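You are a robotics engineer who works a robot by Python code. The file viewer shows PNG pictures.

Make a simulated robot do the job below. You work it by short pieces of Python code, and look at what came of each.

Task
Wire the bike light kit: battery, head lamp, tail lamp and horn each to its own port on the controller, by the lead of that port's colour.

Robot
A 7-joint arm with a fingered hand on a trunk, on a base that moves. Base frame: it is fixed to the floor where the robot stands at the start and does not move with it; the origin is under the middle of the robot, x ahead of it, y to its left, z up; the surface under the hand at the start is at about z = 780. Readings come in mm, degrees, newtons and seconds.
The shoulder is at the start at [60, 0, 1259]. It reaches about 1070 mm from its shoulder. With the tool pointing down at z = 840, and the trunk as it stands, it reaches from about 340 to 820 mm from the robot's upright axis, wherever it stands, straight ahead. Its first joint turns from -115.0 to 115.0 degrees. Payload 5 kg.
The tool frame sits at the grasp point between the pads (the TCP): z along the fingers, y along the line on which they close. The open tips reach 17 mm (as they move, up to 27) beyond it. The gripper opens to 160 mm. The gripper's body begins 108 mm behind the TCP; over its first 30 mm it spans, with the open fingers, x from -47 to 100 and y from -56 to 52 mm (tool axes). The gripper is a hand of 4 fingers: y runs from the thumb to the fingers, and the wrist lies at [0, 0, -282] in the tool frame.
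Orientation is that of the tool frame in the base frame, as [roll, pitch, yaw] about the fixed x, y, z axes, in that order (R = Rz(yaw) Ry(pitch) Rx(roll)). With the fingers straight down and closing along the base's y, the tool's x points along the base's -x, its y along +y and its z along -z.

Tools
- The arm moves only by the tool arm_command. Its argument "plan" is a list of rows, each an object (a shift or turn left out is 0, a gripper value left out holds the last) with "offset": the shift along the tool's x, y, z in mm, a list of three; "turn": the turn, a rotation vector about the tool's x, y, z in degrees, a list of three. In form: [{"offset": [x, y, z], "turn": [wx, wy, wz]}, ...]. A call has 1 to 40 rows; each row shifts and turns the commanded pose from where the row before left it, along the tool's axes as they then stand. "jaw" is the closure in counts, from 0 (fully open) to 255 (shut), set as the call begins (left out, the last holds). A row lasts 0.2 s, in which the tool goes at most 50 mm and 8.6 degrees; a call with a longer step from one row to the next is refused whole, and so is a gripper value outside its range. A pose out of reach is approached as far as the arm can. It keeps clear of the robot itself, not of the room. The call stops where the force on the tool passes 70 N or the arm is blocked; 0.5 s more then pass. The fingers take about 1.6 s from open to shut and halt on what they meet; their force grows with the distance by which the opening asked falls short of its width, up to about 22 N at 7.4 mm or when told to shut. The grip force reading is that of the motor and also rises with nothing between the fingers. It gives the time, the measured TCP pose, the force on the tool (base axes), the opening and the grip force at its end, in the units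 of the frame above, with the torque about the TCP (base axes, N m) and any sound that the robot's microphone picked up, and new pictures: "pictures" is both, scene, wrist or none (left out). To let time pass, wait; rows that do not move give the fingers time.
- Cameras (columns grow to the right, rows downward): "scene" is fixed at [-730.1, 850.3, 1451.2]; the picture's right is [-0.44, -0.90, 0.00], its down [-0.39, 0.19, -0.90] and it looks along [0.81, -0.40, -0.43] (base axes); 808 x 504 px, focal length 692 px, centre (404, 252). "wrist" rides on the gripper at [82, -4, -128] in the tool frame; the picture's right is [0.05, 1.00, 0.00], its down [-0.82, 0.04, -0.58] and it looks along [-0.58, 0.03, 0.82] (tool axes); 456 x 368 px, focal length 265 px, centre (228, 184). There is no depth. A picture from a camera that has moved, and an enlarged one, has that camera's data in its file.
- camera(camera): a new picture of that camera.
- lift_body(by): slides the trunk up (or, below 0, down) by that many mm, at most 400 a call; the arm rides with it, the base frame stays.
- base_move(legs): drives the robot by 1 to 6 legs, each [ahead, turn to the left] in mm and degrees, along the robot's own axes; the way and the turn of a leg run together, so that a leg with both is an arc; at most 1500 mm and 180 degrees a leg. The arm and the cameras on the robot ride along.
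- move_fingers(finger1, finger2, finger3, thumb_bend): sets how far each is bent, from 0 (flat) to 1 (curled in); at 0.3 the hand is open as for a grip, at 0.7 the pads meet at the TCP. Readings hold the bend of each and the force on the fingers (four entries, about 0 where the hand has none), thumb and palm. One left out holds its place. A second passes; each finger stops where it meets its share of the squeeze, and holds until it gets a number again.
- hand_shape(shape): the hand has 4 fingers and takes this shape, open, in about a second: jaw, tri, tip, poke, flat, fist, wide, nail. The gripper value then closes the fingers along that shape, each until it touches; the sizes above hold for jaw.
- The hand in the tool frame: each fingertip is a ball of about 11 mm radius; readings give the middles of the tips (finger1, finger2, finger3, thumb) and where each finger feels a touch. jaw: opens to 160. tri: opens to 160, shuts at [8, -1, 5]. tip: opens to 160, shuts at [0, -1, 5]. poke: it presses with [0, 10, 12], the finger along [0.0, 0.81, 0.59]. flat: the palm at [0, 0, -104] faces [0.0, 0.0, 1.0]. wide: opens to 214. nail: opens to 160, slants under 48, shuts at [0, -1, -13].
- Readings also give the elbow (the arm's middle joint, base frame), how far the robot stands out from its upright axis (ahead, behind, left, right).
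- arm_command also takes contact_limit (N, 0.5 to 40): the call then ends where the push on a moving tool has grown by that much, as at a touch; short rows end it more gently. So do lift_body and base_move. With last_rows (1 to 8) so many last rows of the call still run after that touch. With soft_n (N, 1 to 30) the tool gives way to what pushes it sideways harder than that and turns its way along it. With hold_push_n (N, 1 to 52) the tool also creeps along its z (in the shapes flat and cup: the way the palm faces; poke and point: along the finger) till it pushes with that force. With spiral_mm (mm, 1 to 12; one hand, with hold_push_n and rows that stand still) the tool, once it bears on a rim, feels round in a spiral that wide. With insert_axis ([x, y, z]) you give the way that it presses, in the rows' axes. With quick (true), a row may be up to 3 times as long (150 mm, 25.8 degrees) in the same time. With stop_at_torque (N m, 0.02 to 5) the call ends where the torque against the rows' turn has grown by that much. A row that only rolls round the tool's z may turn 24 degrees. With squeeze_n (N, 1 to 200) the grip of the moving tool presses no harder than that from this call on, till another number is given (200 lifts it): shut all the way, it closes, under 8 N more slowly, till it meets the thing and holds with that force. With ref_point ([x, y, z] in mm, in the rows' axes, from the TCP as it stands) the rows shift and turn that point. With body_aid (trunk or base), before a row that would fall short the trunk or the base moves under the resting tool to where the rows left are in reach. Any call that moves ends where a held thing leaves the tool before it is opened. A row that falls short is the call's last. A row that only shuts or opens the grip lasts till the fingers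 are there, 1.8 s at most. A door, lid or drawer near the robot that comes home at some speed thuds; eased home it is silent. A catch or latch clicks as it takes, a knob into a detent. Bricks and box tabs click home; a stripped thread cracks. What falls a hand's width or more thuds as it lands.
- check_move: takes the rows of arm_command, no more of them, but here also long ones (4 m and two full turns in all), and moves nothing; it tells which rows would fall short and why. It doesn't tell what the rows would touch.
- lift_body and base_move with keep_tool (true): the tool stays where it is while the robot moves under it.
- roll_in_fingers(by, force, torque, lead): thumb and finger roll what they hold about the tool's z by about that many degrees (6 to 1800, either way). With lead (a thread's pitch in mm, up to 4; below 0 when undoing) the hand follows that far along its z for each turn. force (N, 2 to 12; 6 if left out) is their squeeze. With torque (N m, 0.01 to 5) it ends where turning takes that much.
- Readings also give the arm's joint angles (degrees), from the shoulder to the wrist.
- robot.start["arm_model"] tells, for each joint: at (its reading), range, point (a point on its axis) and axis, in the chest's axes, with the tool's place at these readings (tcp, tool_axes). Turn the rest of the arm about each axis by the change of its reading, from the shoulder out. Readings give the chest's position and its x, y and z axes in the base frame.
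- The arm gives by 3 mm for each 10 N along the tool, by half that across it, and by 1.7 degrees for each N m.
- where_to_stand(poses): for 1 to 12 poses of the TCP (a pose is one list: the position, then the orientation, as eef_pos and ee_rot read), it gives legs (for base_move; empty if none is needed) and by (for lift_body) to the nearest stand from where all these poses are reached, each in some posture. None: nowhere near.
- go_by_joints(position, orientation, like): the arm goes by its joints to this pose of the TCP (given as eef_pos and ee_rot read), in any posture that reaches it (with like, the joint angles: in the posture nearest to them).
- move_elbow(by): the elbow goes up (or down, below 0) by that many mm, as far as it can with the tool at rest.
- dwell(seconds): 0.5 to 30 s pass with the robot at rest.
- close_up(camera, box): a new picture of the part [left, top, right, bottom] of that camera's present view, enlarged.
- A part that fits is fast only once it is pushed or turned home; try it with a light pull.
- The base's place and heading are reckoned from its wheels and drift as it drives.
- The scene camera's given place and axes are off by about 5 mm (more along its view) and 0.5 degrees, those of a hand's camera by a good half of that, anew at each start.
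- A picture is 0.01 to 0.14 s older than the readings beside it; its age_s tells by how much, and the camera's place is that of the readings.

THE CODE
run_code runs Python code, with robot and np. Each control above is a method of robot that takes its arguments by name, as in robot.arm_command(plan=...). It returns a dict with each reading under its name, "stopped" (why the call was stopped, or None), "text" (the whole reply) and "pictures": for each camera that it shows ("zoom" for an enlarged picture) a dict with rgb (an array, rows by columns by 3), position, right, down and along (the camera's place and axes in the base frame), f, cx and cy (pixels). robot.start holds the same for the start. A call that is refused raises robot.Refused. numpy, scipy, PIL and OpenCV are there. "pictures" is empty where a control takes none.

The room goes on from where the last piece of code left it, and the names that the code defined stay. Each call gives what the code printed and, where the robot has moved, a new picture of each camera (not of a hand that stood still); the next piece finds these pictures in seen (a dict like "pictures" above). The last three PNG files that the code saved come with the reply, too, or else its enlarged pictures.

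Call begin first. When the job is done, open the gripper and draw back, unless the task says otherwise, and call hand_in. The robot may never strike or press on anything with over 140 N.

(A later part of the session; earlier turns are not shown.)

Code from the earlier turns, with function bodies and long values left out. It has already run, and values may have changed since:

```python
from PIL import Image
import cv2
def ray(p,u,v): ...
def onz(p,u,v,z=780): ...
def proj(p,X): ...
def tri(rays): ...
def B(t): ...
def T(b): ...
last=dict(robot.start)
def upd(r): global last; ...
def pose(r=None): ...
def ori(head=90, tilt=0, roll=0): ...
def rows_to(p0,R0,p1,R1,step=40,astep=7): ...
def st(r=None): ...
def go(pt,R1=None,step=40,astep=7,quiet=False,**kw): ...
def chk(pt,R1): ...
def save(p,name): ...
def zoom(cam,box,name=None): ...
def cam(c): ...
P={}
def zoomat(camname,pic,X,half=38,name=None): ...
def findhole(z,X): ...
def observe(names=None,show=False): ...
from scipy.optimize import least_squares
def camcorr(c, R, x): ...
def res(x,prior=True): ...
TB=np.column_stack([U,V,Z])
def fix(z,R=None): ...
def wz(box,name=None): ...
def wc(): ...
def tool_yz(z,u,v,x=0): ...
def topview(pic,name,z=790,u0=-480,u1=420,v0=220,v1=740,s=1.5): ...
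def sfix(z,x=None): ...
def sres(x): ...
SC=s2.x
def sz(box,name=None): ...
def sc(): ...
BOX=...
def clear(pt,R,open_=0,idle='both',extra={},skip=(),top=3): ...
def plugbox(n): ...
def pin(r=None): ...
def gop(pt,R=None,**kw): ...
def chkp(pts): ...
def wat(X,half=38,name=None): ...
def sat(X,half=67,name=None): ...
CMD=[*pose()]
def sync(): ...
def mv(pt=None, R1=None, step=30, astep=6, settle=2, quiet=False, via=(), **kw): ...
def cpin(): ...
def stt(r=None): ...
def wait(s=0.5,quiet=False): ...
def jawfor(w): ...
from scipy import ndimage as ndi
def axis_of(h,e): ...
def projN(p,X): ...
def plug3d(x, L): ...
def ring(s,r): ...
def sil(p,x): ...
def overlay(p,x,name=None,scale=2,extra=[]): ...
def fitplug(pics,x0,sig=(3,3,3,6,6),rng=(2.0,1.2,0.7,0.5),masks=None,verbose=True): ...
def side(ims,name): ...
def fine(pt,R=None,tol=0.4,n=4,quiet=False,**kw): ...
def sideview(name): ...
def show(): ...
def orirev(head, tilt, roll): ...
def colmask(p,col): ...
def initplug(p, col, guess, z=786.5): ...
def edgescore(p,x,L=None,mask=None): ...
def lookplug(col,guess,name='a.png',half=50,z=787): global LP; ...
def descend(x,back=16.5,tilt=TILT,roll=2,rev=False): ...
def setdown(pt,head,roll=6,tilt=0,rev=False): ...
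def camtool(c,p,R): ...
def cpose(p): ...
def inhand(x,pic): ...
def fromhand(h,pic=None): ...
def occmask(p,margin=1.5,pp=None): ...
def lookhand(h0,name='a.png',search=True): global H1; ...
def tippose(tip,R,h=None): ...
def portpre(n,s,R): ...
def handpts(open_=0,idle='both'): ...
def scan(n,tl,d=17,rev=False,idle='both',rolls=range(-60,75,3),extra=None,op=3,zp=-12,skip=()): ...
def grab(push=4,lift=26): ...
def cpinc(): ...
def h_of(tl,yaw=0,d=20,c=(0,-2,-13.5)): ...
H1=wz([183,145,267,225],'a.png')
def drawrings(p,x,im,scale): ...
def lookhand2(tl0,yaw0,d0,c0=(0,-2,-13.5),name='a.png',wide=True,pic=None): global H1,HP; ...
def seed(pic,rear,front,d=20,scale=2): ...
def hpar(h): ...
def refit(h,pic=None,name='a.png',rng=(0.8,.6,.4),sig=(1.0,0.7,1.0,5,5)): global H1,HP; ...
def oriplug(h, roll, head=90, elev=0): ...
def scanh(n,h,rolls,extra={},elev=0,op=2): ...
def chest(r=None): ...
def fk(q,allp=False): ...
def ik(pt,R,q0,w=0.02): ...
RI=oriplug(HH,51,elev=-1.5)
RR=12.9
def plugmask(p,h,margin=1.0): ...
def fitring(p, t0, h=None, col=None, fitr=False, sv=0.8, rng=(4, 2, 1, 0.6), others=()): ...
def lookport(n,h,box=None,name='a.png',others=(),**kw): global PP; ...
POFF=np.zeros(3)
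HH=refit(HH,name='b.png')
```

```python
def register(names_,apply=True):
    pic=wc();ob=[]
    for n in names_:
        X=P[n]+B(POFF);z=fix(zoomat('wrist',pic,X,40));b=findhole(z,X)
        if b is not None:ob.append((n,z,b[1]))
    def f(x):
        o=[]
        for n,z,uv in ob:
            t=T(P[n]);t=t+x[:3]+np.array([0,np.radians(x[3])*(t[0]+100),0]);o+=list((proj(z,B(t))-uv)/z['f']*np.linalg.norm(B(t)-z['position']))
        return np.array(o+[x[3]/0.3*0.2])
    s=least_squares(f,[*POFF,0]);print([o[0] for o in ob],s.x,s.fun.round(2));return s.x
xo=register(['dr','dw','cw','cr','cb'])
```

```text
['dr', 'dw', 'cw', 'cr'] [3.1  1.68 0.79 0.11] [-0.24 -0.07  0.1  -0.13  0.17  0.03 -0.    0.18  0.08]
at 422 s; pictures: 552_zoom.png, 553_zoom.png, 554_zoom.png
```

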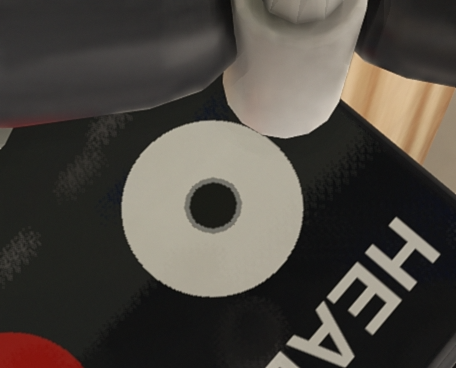

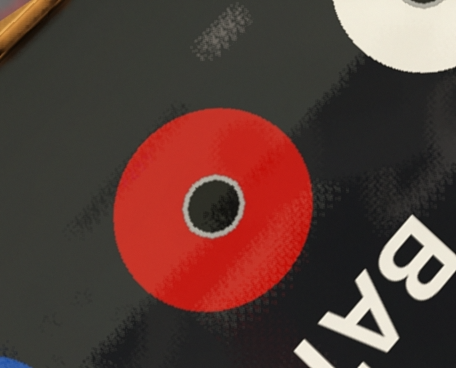

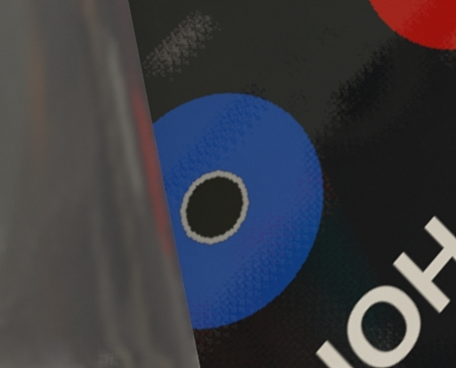

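```python
def shiftframe(d):
    global SC
    d=np.array(d,float)
    for n in P:P[n]=P[n]+B(d)
    for k in BOX:
        b=BOX[k];BOX[k]=[b[0]+d[0],b[1]+d[0],b[2]+d[1],b[3]+d[1],b[4]+d[2],b[5]+d[2]]
    SC=SC+np.concatenate([B(d),np.zeros(3)])
shiftframe([3.1,1.7,0]);RR=12.69
e,t,x=lookport('cw',HH,name=None)
r=mv(cpin()+e+[2,-22,3],step=4,contact_limit=4);show()
e,t,x=lookport('cw',HH,name=None)
r=mv(cpin()+e+[1,-8,2],step=2,contact_limit=3);show()
e,t,x=lookport('cw',HH)
sat(T(P['cw'])+[-30,-10,20],90,'b.png');
```

```text
ring [-145.68  639.93  831.24   12.69] n 164 tip [-147.12  589.94  839.44] head 90.1 elev -1.7 ring-tip [ 1.45 49.98 -8.2 ]
t 424.1 pin [-147.81  590.32  825.46] err [ 2.17  0.55 -2.22] [ 0.12 -0.22 -0.01] F [ 0.42  0.   -0.3 ] w 3.9 gf 10.2 ff [0.1, 8.4, 0.0, 0.0, 8.7, 0.0]  {'touch': [None, [-0.8, 2.7, -15.1], None, [-1.2, -6.9, -15.7]]}
nail [[29.7, 95.1, 4.9], [0.7, 11.3, -11.8], [-30.4, 93.9, 5.3], [-0.6, -17.3, -14.7]] w 3.9 gf 10.2 [0.1, 8.4, 0.0, 0.0, 8.7, 0.0] [None, [-0.8, 2.7, -15.1], None, [-1.2, -6.9, -15.7]]
ring [-144.45  641.47  830.9    12.68] n 137 tip [-143.1   619.54  832.62] head 90.1 elev -1.7 ring-tip [-1.36 21.93 -1.73]
t 426.1 pin [-148.67  604.31  827.56] err [ 1.66  0.62 -0.4 ] [ 0.12 -0.22 -0.01] F [ 0.21  0.07 -0.6 ] w 3.9 gf 9.9 ff [0.1, 8.4, 0.0, 0.1, 8.7, 0.0]  {'touch': [None, [-1.0, 2.7, -14.8], None, [-1.4, -6.8, -16.6]]}
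nail [[29.7, 95.1, 4.9], [0.7, 11.3, -11.8], [-30.4, 93.9, 5.3], [-0.6, -17.3, -14.7]] w 3.9 gf 9.9 [0.1, 8.4, 0.0, 0.1, 8.7, 0.0] [None, [-1.0, 2.7, -14.8], None, [-1.4, -6.8, -16.6]]
ring [-146.5   640.42  831.03   12.69] n 111 tip [-145.11  631.78  833.35] head 90.2 elev -1.7 ring-tip [-1.39  8.64 -2.32]
at 426 s; pictures: scene, wrist, a.png, b.png
```

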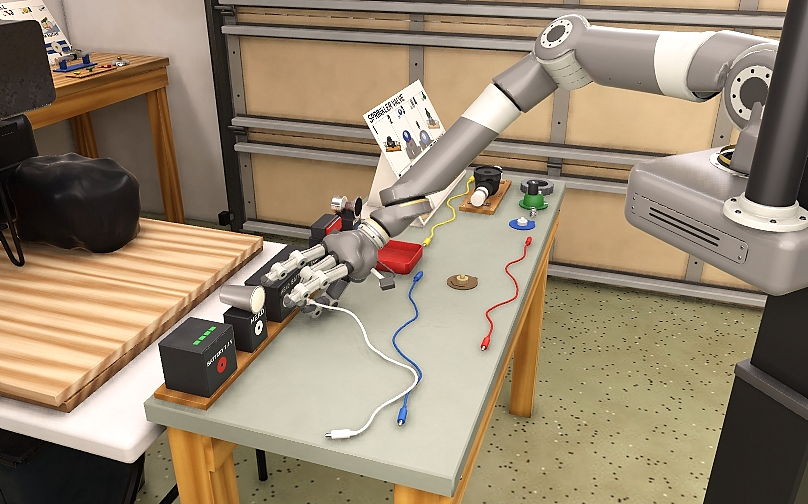

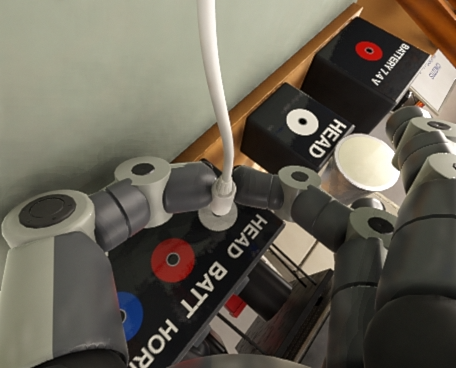

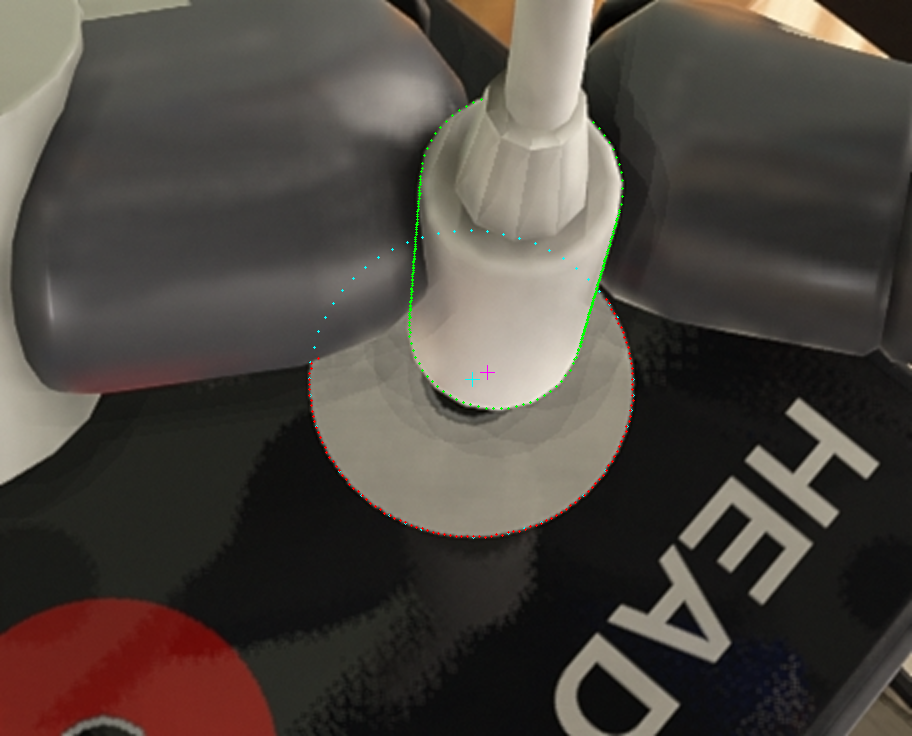

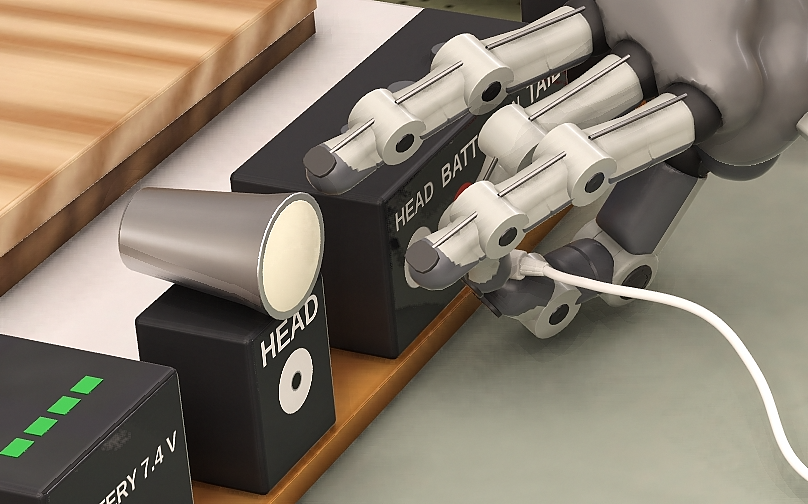

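```python
def servo(n,s,tol=0.3,it=5,**kw):
    global HH
    for i in range(it):
        e,t,x=lookport(n,HH,sv=2.5,**kw)
        d=e-[0,s,0]
        if abs(d[0])<tol and abs(d[2])<tol and abs(d[1])<1.5:break
        r=mv(cpin()+d,step=2,settle=3,contact_limit=3,quiet=True)
        if r['stopped']:break
    return e
HH=refit(HH,name=None)
e=servo('cw',3);show()
```

```text
tilt 30.2 yaw -2.8 d 18.2 c [ -4.02  -0.27 -20.23] tip [-27.93  -1.62  -6.29]
ring [-146.53  640.57  831.     12.69] n 111 tip [-144.99  631.69  833.37] head 90.0 elev -1.7 ring-tip [-1.55  8.88 -2.37]
ring [-145.68  640.76  831.55   12.69] n 114 tip [-145.29  637.4   831.76] head 89.8 elev -1.6 ring-tip [-0.39  3.36 -0.21]
ring [-145.71  640.87  832.08   12.69] n 115 tip [-146.66  638.74  831.76] head 90.0 elev -1.5 ring-tip [0.95 2.14 0.32]
ring [-145.64  641.48  831.17   12.69] n 117 tip [-145.07  637.87  830.62] head 90.0 elev -1.7 ring-tip [-0.57  3.61  0.55]
ring [-145.01  641.49  830.44   12.69] n 113 tip [-145.58  638.91  830.64] head 90.0 elev -1.7 ring-tip [ 0.57  2.58 -0.21]
nail [[29.7, 95.1, 4.9], [0.7, 11.3, -11.8], [-30.4, 93.9, 5.3], [-0.6, -17.3, -14.7]] w 4.0 gf 9.2 [0.0, 8.2, 0.0, 0.0, 8.6, 0.0] [None, [-2.0, 2.5, -15.0], None, [-1.2, -7.3, -15.9]]
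at 432 s; pictures: scene, wrist, a.png
```

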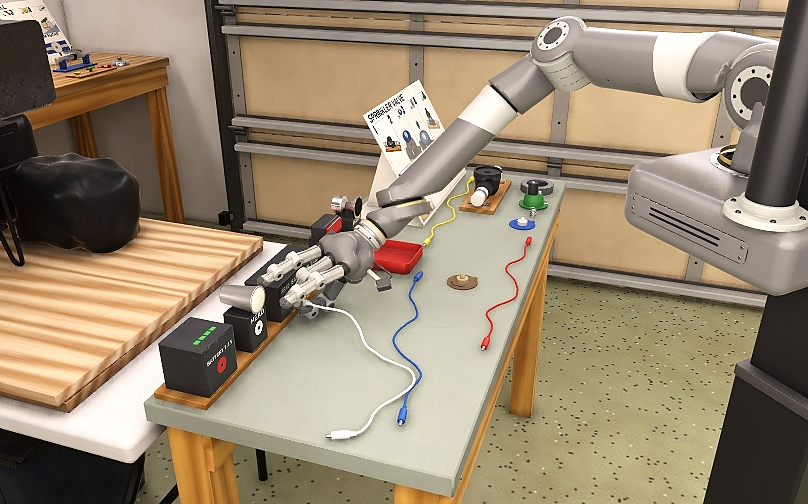

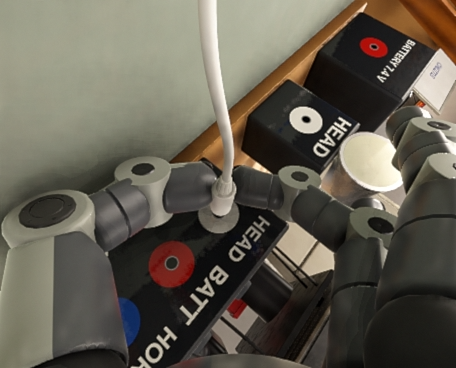

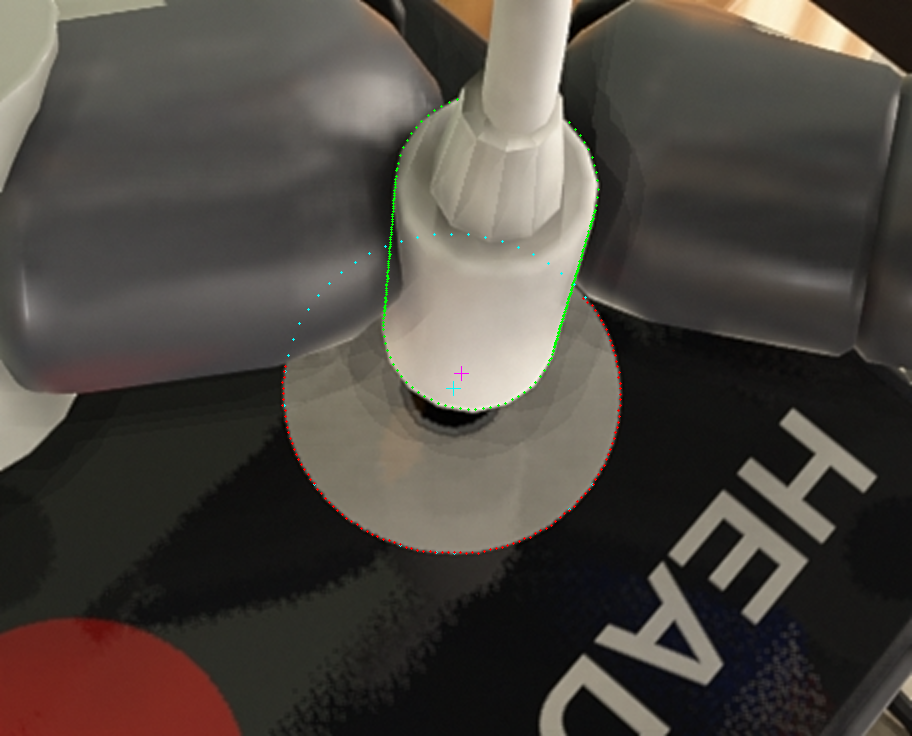

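```python
def feed(n,step=1.5,nmax=8,fmax=4,name='a.png'):
    for i in range(nmax):
        r=mv(cpin()+[0,step,0],step=0.75,settle=3,quiet=True)
        F=T(r.get('mean force',r['wrist_force']))
        extra=[l for l in r['text'].split('\n') if 'sound' in l or 'click' in l or 'hear' in l]
        e,t,x=lookport(n,HH,sv=2.5,name=name)
        print('   F',F,'ff',r['finger forces'],'w',r['grip_width'],extra)
        if np.linalg.norm(F)>fmax or r['stopped']:break
feed('cw')
```

```text
ring [-145.69  642.67  832.02   12.69] n 109 tip [-145.43  640.83  832.83] head 89.8 elev -1.7 ring-tip [-0.26  1.85 -0.81]
   F [ 0.06  0.03 -0.03] ff [0.0, 8.2, 0.0, 0.1, 8.6, 0.1] w 4.0 []
ring [-145.75  641.28  831.32   12.69] n 109 tip [-145.85  640.89  831.17] head 89.9 elev -1.7 ring-tip [0.1  0.39 0.15]
   F [ 0.09 -0.2   0.  ] ff [0.0, 8.3, 0.0, 0.0, 8.6, 0.0] w 4.0 []
ring [-146.03  642.46  830.68   12.69] n 102 tip [-145.84  643.73  830.94] head 90.0 elev -1.7 ring-tip [-0.19 -1.28 -0.26]
   F [-0.08 -0.03  0.15] ff [0.0, 8.4, 0.1, 0.0, 8.4, 0.1] w 4.7 []
t 436.8 pin [-150.71  615.11  824.96] err [0. 0. 0.] [0. 0. 0.] F [ 0.35 -0.07 -0.4 ] w 0.2 gf 10.8 ff [0.0, 0.0, 0.0, 0.0, 0.1, 0.0] STOP: stopped in row 4: the held thing left the tool; the commanded pose is now the measured one 
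ring [-146.3   641.34  831.66   12.69] n 99 tip [-146.45  643.61  831.81] head 90.0 elev -1.6 ring-tip [ 0.15 -2.28 -0.15]
   F [-0.59 -0.55  0.43] ff [0.0, 0.0, 0.0, 0.0, 0.1, 0.0] w 0.2 []
at 437 s; pictures: scene, wrist, a.png
```

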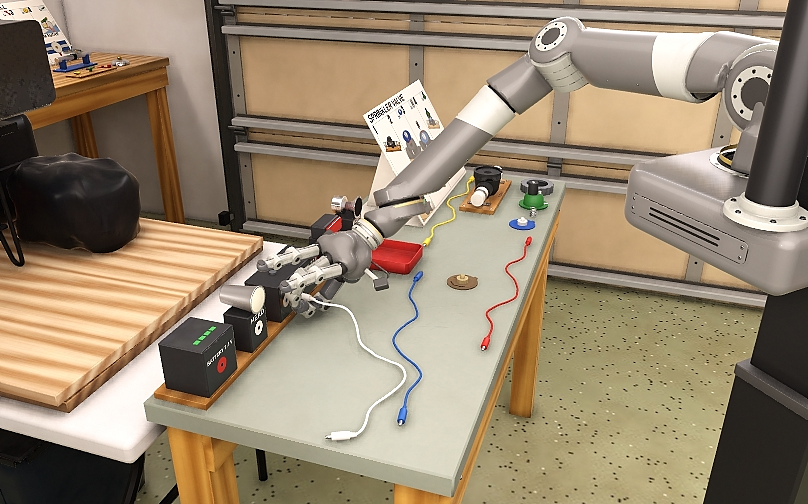

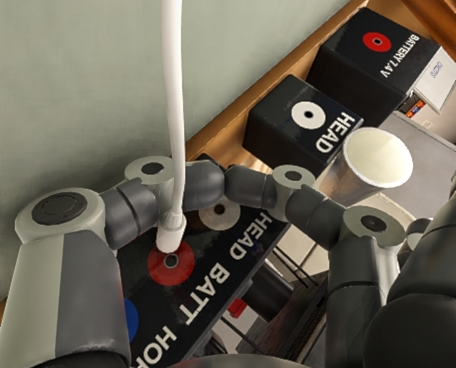

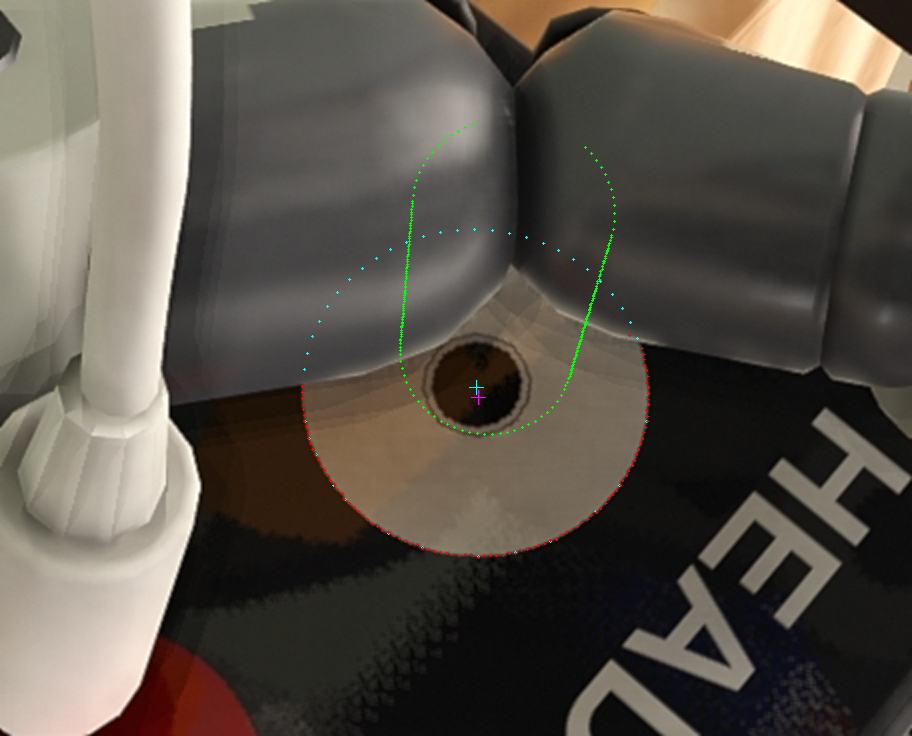

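```python
mv(cpin()+[0,-70,4],step=6,contact_limit=5);
mv([-150,520,812],ori(90,5,12),step=6,astep=4,contact_limit=6);show()
zoom('wrist',[100,60,356,266],'a.png')
mv(jaw=jawfor(45),settle=6,quiet=True);show()
mv(cpin()+[0,0,70],step=8);wait()
```

```text
t 440.1 pin [-150.05  545.25  828.66] err [ 0.66  0.14 -0.3 ] [0. 0. 0.] F [ 0.5  -0.63  0.3 ] w 0.2 gf 22.4 ff [0.1, 0.1, 0.1, 0.1, 0.0, 0.0]  
t 443.4 pin [-149.52  521.06  812.52] err [0.44 1.04 0.53] [-0.09  0.16  0.02] F [-0.29  0.99 -0.4 ] w 0.2 gf 22.5 ff [0.1, 0.1, 0.0, 0.0, 0.0, 0.0]  
nail [[29.6, 94.5, 5.4], [1.0, 4.8, -13.2], [-29.8, 95.3, 4.9], [-0.2, -11.5, -13.9]] w 0.2 gf 22.5 [0.1, 0.1, 0.0, 0.0, 0.0, 0.0] None
nail [[29.9, 125.0, -14.3], [0.1, 33.1, -12.8], [-30.5, 124.9, -14.8], [-0.1, -35.7, -13.9]] w 47.5 gf 0.0 [0.0, 0.0, 0.0, 0.0, 0.1, 0.0] None
t 448.0 pin [-149.98  519.9   881.92] err [-0.04 -0.17 -0.07] [-0.29  0.26  0.02] F [ 0.22 -0.78  0.3 ] w 47.5 gf 0.1 ff [0.0, 0.1, 0.1, 0.1, 0.1, 0.0]  
t 448.8 pin [-149.79  519.83  881.62] err [ 0.17 -0.23 -0.37] [-0.19  0.16  0.22] F [-0.72  0.7  -0.5 ] w 47.5 gf 0.0 ff [0.0, 0.0, 0.0, 0.0, 0.0, 0.1]
at 449 s; pictures: scene, wrist, a.png
```

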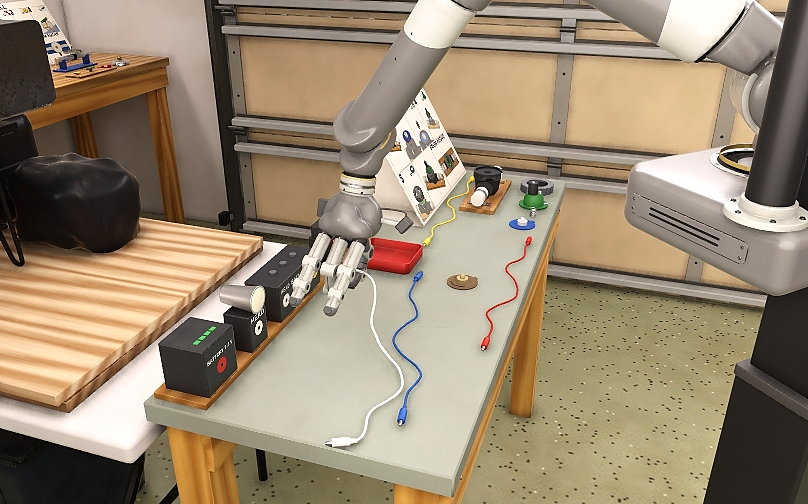

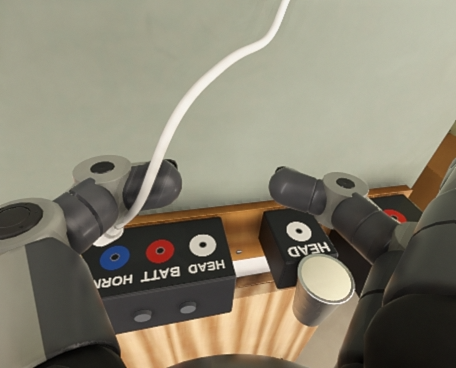

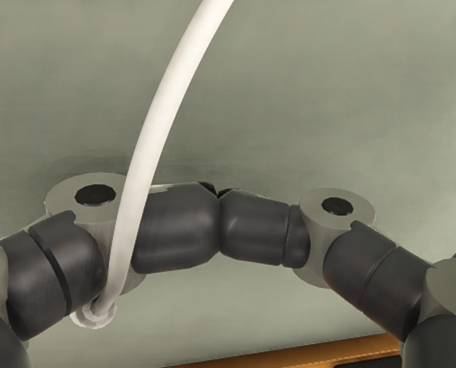

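```python
mv([-150,515,822],ori(90,0,3),step=8,astep=3,contact_limit=5)
mv(jaw=jawfor(100),settle=8,quiet=True);show()
mv(cpin()+[35,0,0],step=5,contact_limit=4)
mv(cpin()+[0,0,60],step=8);wait()
```

```text
t 451.8 pin [-148.05  515.11  821.05] err [ 1.95  0.12 -0.95] [-0.   -0.   -0.14] F [ 0.   -0.14  0.6 ] w 47.5 gf 0.0 ff [0.0, 0.0, 0.1, 0.0, 0.0, 0.0]  
nail [[29.9, 125.0, -14.3], [0.1, 60.2, 5.2], [-30.5, 124.9, -14.8], [-0.4, -61.8, 4.4]] w 96.5 gf 0.1 [0.1, 0.1, 0.1, 0.1, 0.0, 0.0] None
t 456.6 pin [-115.05  516.83  823.05] err [-0.05  1.84  1.05] [-0.   -0.   -0.14] F [-0.07 -0.21  0.2 ] w 96.5 gf 0.1 ff [0.1, 0.1, 0.0, 0.0, 0.0, 0.0]  
t 458.8 pin [-116.65  515.05  882.85] err [-1.65  0.05  0.85] [-0.   -0.   -0.14] F [-0.48 -1.35  0.6 ] w 96.5 gf 0.0 ff [0.1, 0.0, 0.0, 0.1, 0.0, 0.0]  
t 459.3 pin [-116.58  515.12  882.75] err [-1.58  0.13  0.75] [-0.   -0.   -0.14] F [0.78 0.08 0.5 ] w 96.5 gf 0.0 ff [0.0, 0.0, 0.0, 0.1, 0.0, 0.1]
at 459 s; pictures: scene, wrist
```

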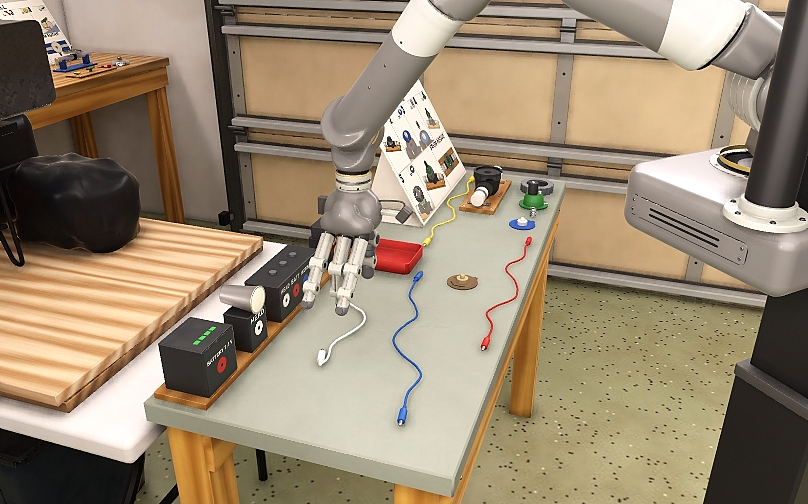

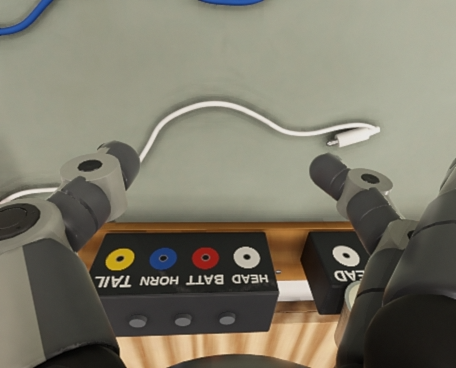

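```python
def survey(pt=(-100,520,1080),name='a.png',head=90,**kw):
    mv(pt,ori(head,-20,0),via=[(cpin()*[1,1,0]+[0,0,max(960,cpin()[2])],None)],jaw=0,quiet=True);wait(0.5,True)
    A=wc();topview(A,name,z=785,**{**dict(u0=-440,u1=280,v0=260,v1=700,s=1.7),**kw});return A
A3=survey((-60,520,1080))
sz([230,230,480,440],'b.png');print(last['joint angles'])
```

```text
[-51.6, 55.0, -20.5, 60.1, -132.4, -105.7, 112.7]
at 462 s; pictures: scene, wrist, a.png, b.png
```

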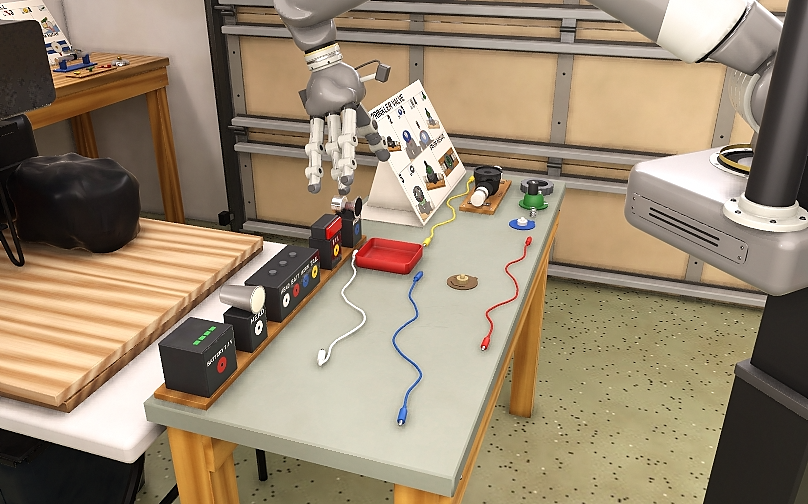

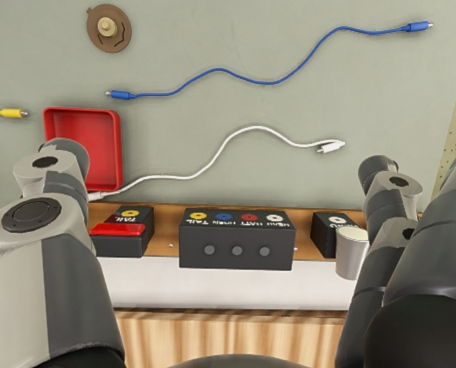

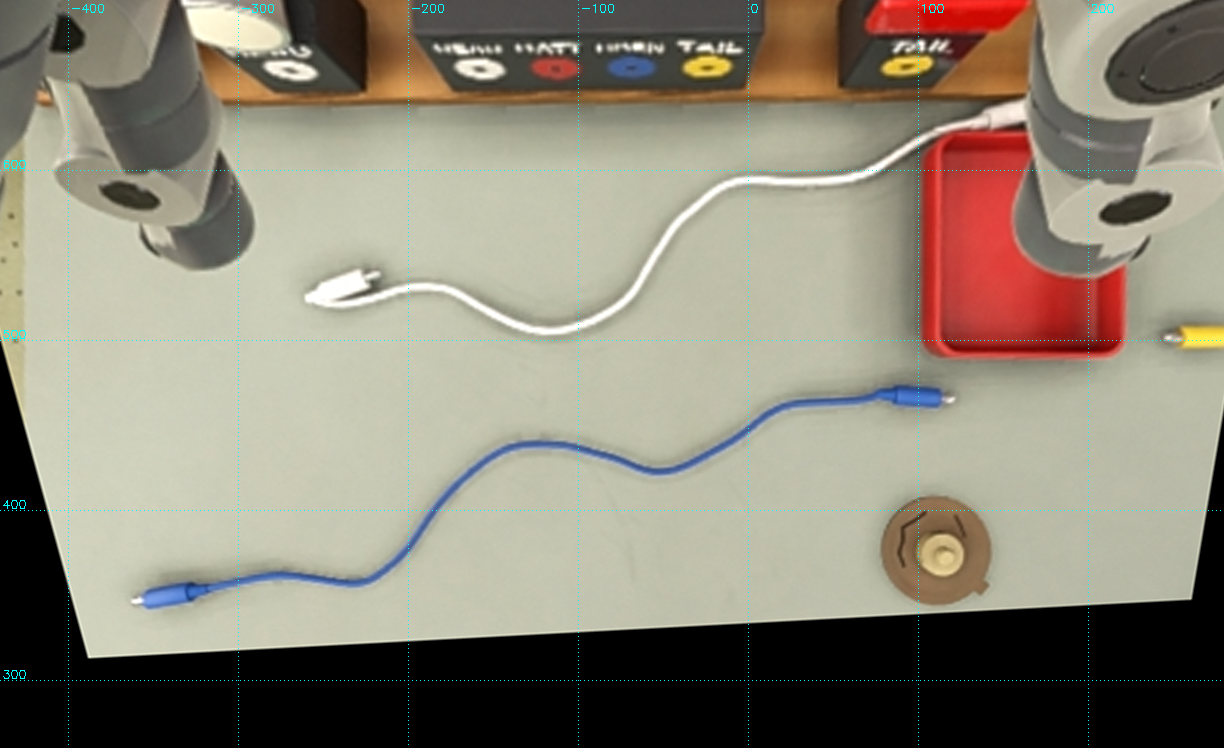

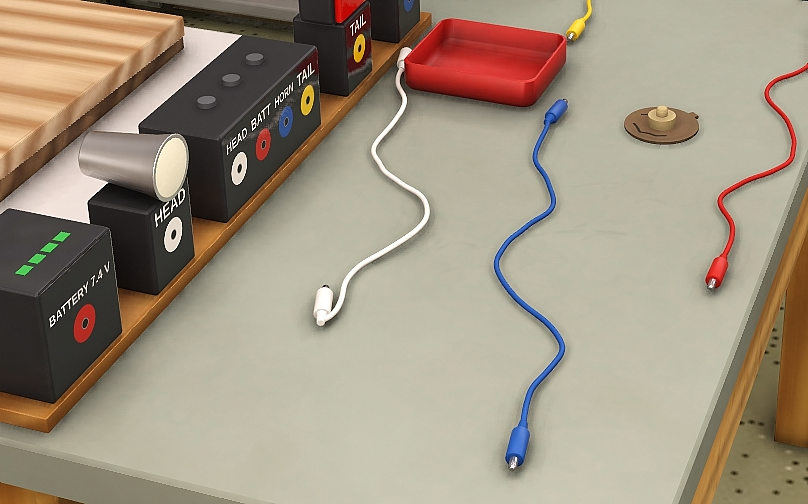

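```python
def rebranch(like=(-45,50,0,80,0,60,-80)):
    q,e=ik(pin(),pose()[1],np.array(like,float));print(q,e)
    r=upd(robot.go_by_joints(position=[float(a) for a in pose()[0]],orientation=[float(a) for a in last['ee_rot']],like=[float(a) for a in q]));sync();print(last['joint angles'],r['stopped'])
mv([-150,470,1120],ori(110,10,0),quiet=True);print(last['joint angles'])
rebranch()
PIN=np.array([0,-1.5,-7.])
mv([-180,528,900],ori(170,0,0.5),jaw=jawfor(22),quiet=True)
mv([-180,528,840],ori(170,0,0.5));wait(1.5);print(last['joint angles'])
A=wz([128,60,328,221]);topview(A,'a.png',z=782.5,u0=-270,u1=-130,v0=490,v1=570,s=7);
```

```text
[-67.8, 25.2, -23.7, 104.2, -147.8, -51.8, 74.1]
[ -41.94   23.69    8.17  104.15  -14.     49.85 -117.49] 0.0038811321499860594
[-39.5, 24.0, 11.2, 104.1, -16.2, 50.0, -116.0] None
t 474.9 pin [-182.69  530.98  840.99] err [-2.69  3.    0.99] [ 0.1  -0.02 -0.04] F [-0.14 -0.28  0.5 ] w 22.7 gf 0.0 ff [0.0, 0.1, 0.0, 0.0, 0.1, 0.1]  
t 476.4 pin [-182.76  531.2   841.19] err [-2.76  3.21  1.19] [ 0.1  -0.02 -0.04] F [-0.7 -1.  -0.2] w 22.7 gf 0.1 ff [0.0, 0.0, 0.0, 0.1, 0.0, 0.1]  
[-40.9, 63.5, 16.7, 80.2, -35.5, 46.4, -159.4]
at 476 s; pictures: scene, wrist, a.png
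```

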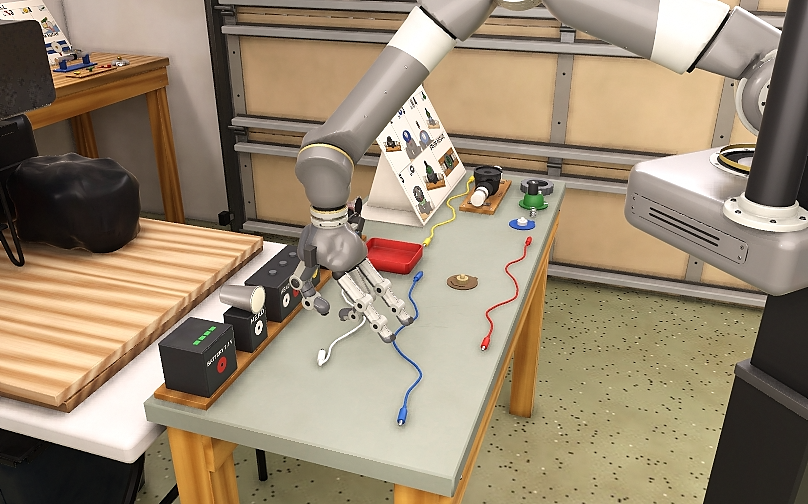

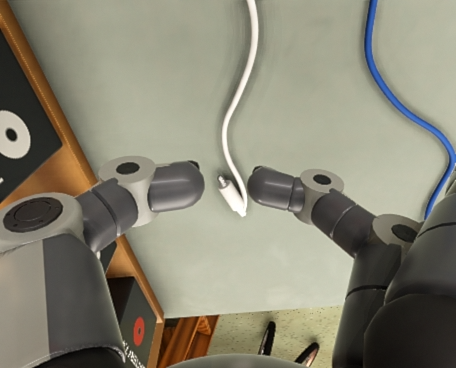

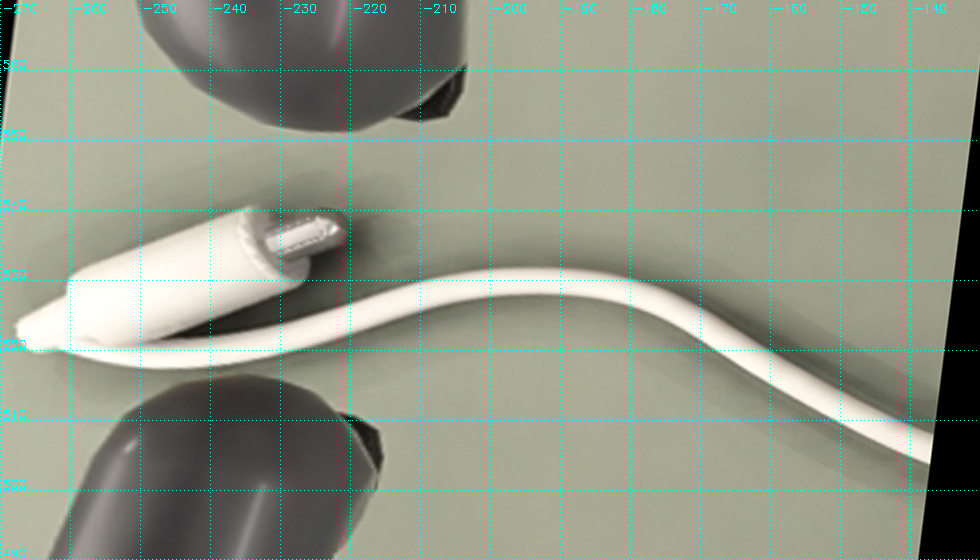

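```python
R=ori(175,0,0.5)
mv([-195,530,803],R,step=10,quiet=True)
e=np.array([-195,530])-cpinc()[:2]
mv(cpin()+[e[0],e[1],-8],step=4,quiet=True)
r=mv(cpin()+[0,0,-15],step=1.5,contact_limit=3,settle=0)
r=upd(robot.arm_command(plan=[{}]*8,jaw=255,squeeze_n=4,hold_push_n=4));show()
CMD[0]=pose()[0].copy()
mv(cpin()+[0,0,30],step=5);show()
mv(cpin()+[0,-15,50],step=8);show()
sat(pin()+[-40,0,-30],100,'a.png');
```

```text
t 481.4 pin [-194.48  532.17  786.6 ] err [0. 0. 0.] [0. 0. 0.] F [-0.28  0.14  2.3 ] w 21.3 gf 0.1 ff [0.1, 0.6, 0.0, 0.0, 1.4, 0.1] STOP: stopped in row 10: the force on the tool changed by as much as was asked; the commanded pose now lies on the row's line, as far along as the tool got {'touch': [None, [3.4, 18.8, -0.5], None, [0.1, -23.3, -0.8]]}
nail [[29.3, 116.4, -8.8], [0.4, 6.1, -11.5], [-30.5, 113.2, -5.3], [0.2, -13.6, -13.6]] w 0.2 gf 4.1 [0.0, 0.1, 3.2, 0.0, 0.4, 0.1] [None, None, [-30.4, 112.8, 3.5], [-0.6, -11.0, -2.5]]
t 485.8 pin [-196.03  531.04  814.39] err [-0.96  3.17 -1.2 ] [-0.11 -0.09 -0.1 ] F [-0.57  0.28 -0.1 ] w 0.2 gf 4.1 ff [0.0, 0.1, 0.0, 0.0, 0.1, 0.0]  
nail [[29.8, 105.7, -1.7], [0.4, 6.1, -11.5], [-29.8, 105.1, -1.4], [0.2, -13.6, -13.6]] w 0.2 gf 4.1 [0.0, 0.1, 0.0, 0.0, 0.1, 0.0] None
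t 487.9 pin [-194.65  515.28  865.49] err [ 0.43  2.42 -0.1 ] [-0.11 -0.09 -0.1 ] F [ 0.   -0.28  0.1 ] w 0.2 gf 3.6 ff [0.0, 0.1, 0.0, 0.1, 0.1, 0.0]  
nail [[29.8, 105.7, -1.7], [0.4, 6.1, -11.5], [-29.8, 105.1, -1.4], [0.2, -13.6, -13.6]] w 0.2 gf 3.6 [0.0, 0.1, 0.0, 0.1, 0.1, 0.0] None
at 488 s; pictures: scene, wrist, a.png
```

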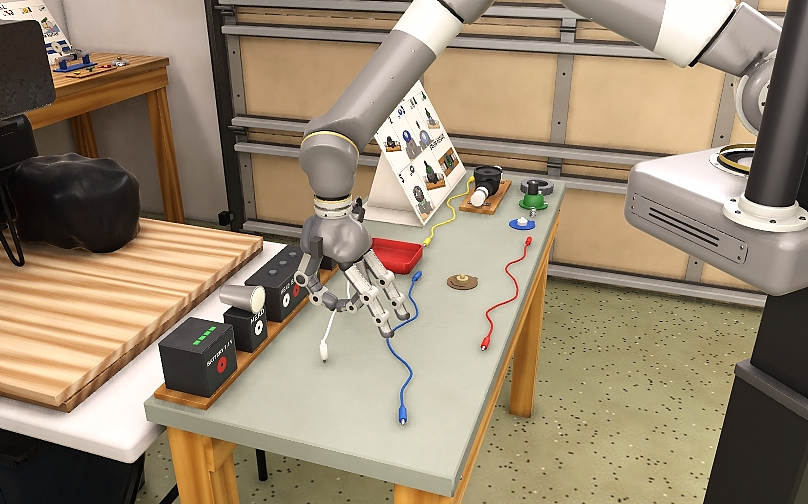

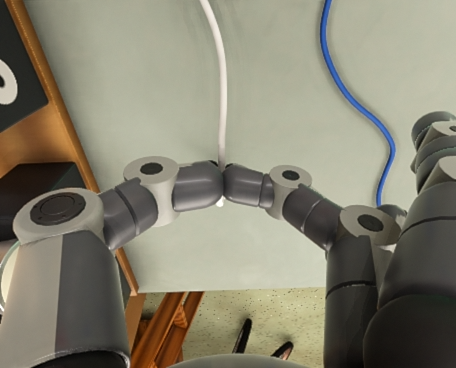

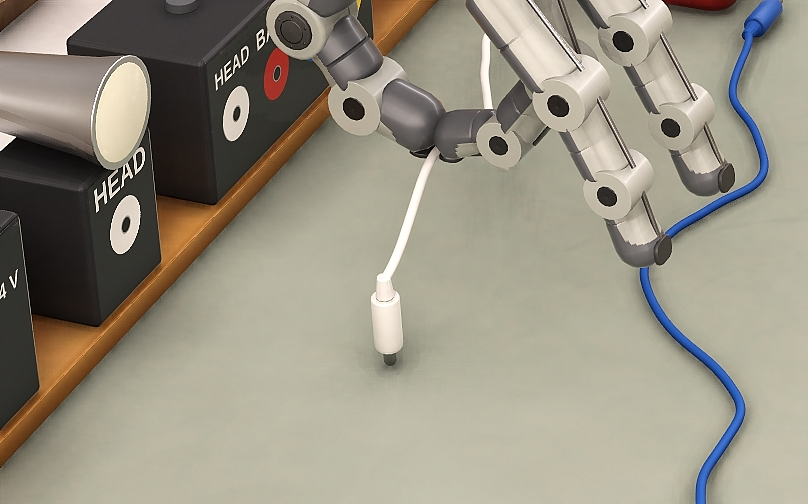

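```python
mv(cpin()+[0,0,18],step=6,quiet=True)
mv([-305,520,884],step=6);wait(1,True)
sat(pin()+[-40,0,-40],100,'a.png')
mv([-305,520,858],step=4,quiet=True)
mv([-265,520,812],step=4)
sat(pin()+[-40,0,-10],100,'b.png');
```

```text
t 493.5 pin [-305.35  523.5   882.19] err [-0.33  3.47 -1.8 ] [-0.22 -0.18 -0.1 ] F [-0.43  0.42 -0.2 ] w 0.2 gf 4.4 ff [0.1, 0.0, 0.1, 0.1, 0.0, 0.1]  
t 500.3 pin [-265.49  520.76  810.49] err [-0.49  0.75 -1.5 ] [-0.11 -0.09 -0.1 ] F [ 0.56  0.15 -0.7 ] w 0.2 gf 3.9 ff [0.0, 0.1, 0.0, 0.0, 0.0, 0.0]
at 501 s; pictures: scene, wrist, a.png, b.png
```

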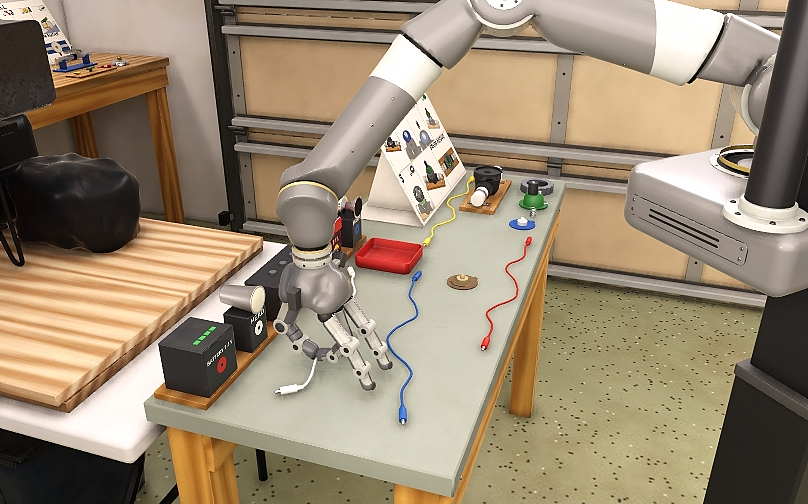

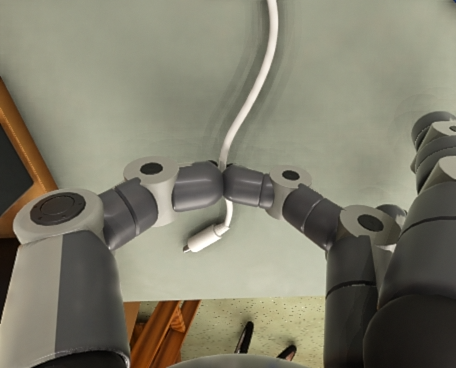

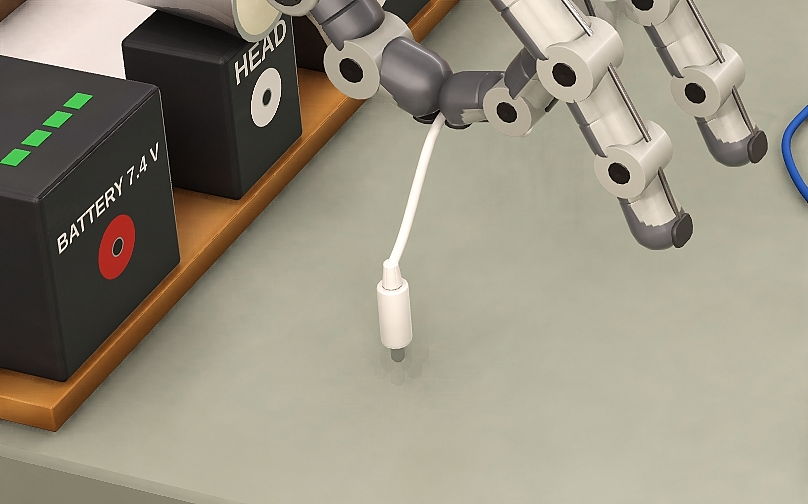

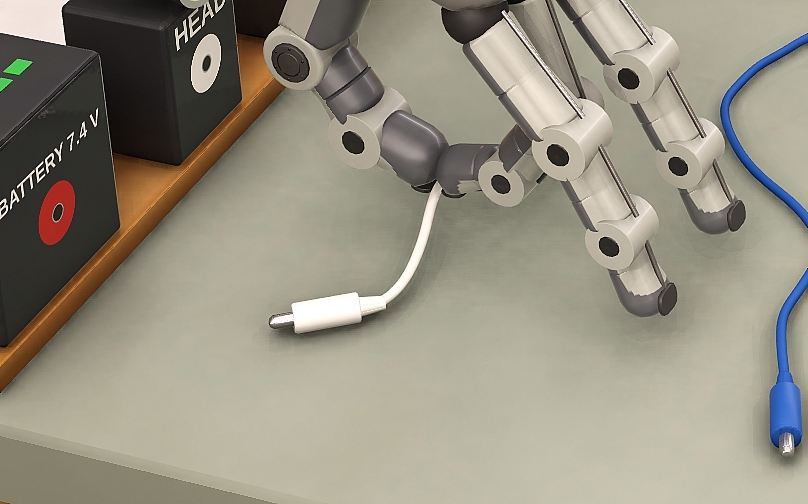

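```python
mv([-250,522,796],ori(175,0,7),step=4,contact_limit=3)
mv(jaw=jawfor(24),settle=6,quiet=True)
mv(cpin()+[0,0,45],step=10,quiet=True);sync()
mv([-335,535,838],ori(145,0,0.5));wait(1)
xw=lookplug('w',[-335,535,145])
```

```text
t 502.5 pin [-250.49  522.33  792.56] err [-0.46  0.31 -3.43] [-0.12 -0.19  0.26] F [-0.21  0.21 -0.2 ] w 0.2 gf 3.7 ff [0.1, 0.0, 0.0, 0.0, 0.0, 0.0]  
t 509.1 pin [-336.53  534.19  838.08] err [-1.55 -0.81  0.09] [-0.02  0.14 -0.14] F [-0.22  0.35  0.2 ] w 23.6 gf 0.0 ff [0.0, 0.0, 0.1, 0.1, 0.0, 0.0]  
t 510.1 pin [-336.17  534.13  838.18] err [-1.19 -0.87  0.19] [-0.02  0.14 -0.14] F [ 0.35 -0.07 -0.2 ] w 23.6 gf 0.0 ff [0.0, 0.1, 0.0, 0.1, 0.1, 0.0]  
init [-354.83  537.83  787.    131.      0.  ] (np.float64(4.01827679492372), array([-352.72,  537.69,  787.  ,  127.  ,    0.  ]))
fit [-353.06  537.95  786.67  128.17   -0.22] med resid mm [0.2]
at 510 s; pictures: scene, wrist, a.png
```

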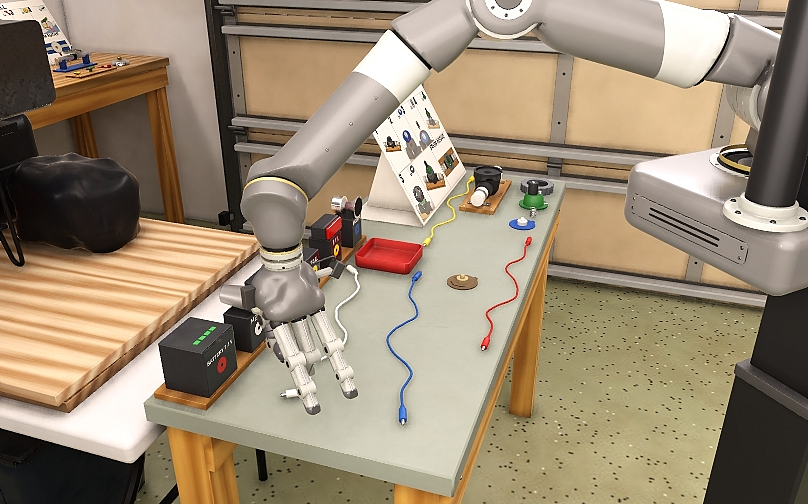

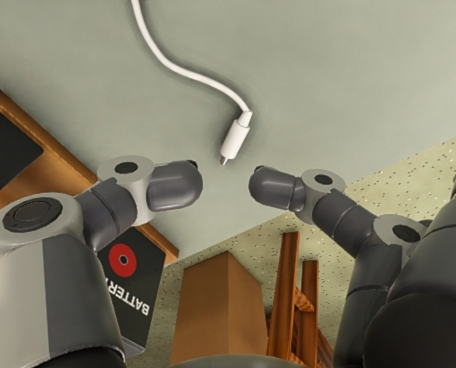

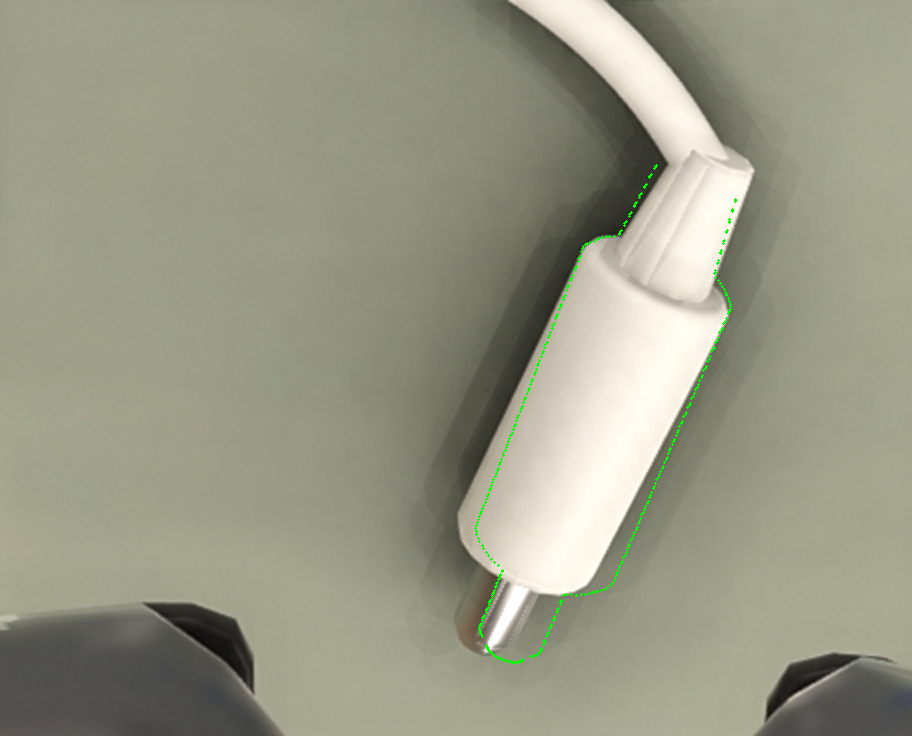

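```python
mv([-341,524,836],ori(124,0,0.5));wait(0.5)
xw=lookplug('w',[-343,526,124])
descend(xw,back=18,tilt=0,roll=0.5)
grab(lift=45)
HH=lookhand((np.array([-18,-1,-7.]),np.array([-1,0,0.])),'b.png')
```

```text
t 511.4 pin [-340.85  524.26  834.59] err [ 0.15  0.26 -1.41] [-0.    0.    0.06] F [-0.43  0.84  0.9 ] w 23.6 gf 0.0 ff [0.0, 0.1, 0.0, 0.0, 0.0, 0.0]  
t 511.9 pin [-340.97  524.25  834.58] err [ 0.01  0.25 -1.41] [0.03 0.14 0.06] F [0.21 0.21 0.5 ] w 23.6 gf 0.2 ff [0.1, 0.0, 0.0, 0.1, 0.1, 0.0]  
init [-350.6   541.28  787.    124.      0.  ] (np.float64(8.89732047596327), array([-350.04,  540.45,  787.  ,  124.  ,    0.  ]))
fit [-350.04  540.41  786.79  124.01   -0.65] med resid mm [0.02]
t 517.0 pin [-340.84  525.39  785.38] err [0. 0. 0.] [0. 0. 0.] F [ 0.49  0.08 -0.2 ] w 24.0 gf 0.1 ff [0.0, 0.0, 0.0, 0.0, 1.1, 0.1] STOP: stopped in row 11: the force on the tool changed by as much as was asked; the commanded pose now lies on the row's line, as far along as the tool got {'touch': [None, None, None, [-0.3, -23.6, -0.6]]}
off target [-0.82 -0.07]
nail [[29.9, 124.7, -16.0], [-0.9, 22.0, -12.5], [-29.7, 124.2, -14.3], [-0.5, -23.6, -14.2]] w 24.0 gf 0.1 [0.0, 0.0, 0.0, 0.0, 1.1, 0.1] [None, None, None, [-0.3, -23.6, -0.6]]
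nail [[29.9, 124.7, -16.0], [-0.9, 22.0, -12.5], [-29.7, 124.2, -14.3], [0.4, -24.0, -14.9]] w 24.4 gf 0.1 [0.0, 0.7, 0.0, 0.0, 2.2, 0.1] [None, [1.3, 18.5, -2.3], None, [0.7, -25.1, -2.1]]
nail [[29.8, 116.4, -7.7], [-0.3, 10.8, -11.9], [-30.1, 100.7, 1.7], [0.1, -18.3, -14.9]] w 7.5 gf 4.7 [4.6, 2.9, 0.0, 0.0, 6.3, 0.0] [[29.5, 115.6, 0.8], [-0.5, 3.2, -10.2], None, [-0.4, -12.8, -7.1]]
nail [[29.9, 101.1, 3.0], [-0.3, 10.8, -11.9], [-29.5, 99.9, 1.9], [0.0, -18.3, -13.6]] w 6.3 gf 4.8 [0.1, 3.3, 0.0, 0.0, 3.6, 0.0] [None, [-0.1, 3.5, -9.0], None, [0.3, -8.2, -10.0]]
in hand [-19.65  -1.21  -7.43] tip [-29.13  -1.22  -8.06] tilt -3.8 yaw -0.1
at 524 s; pictures: scene, wrist, a.png, b.png
```

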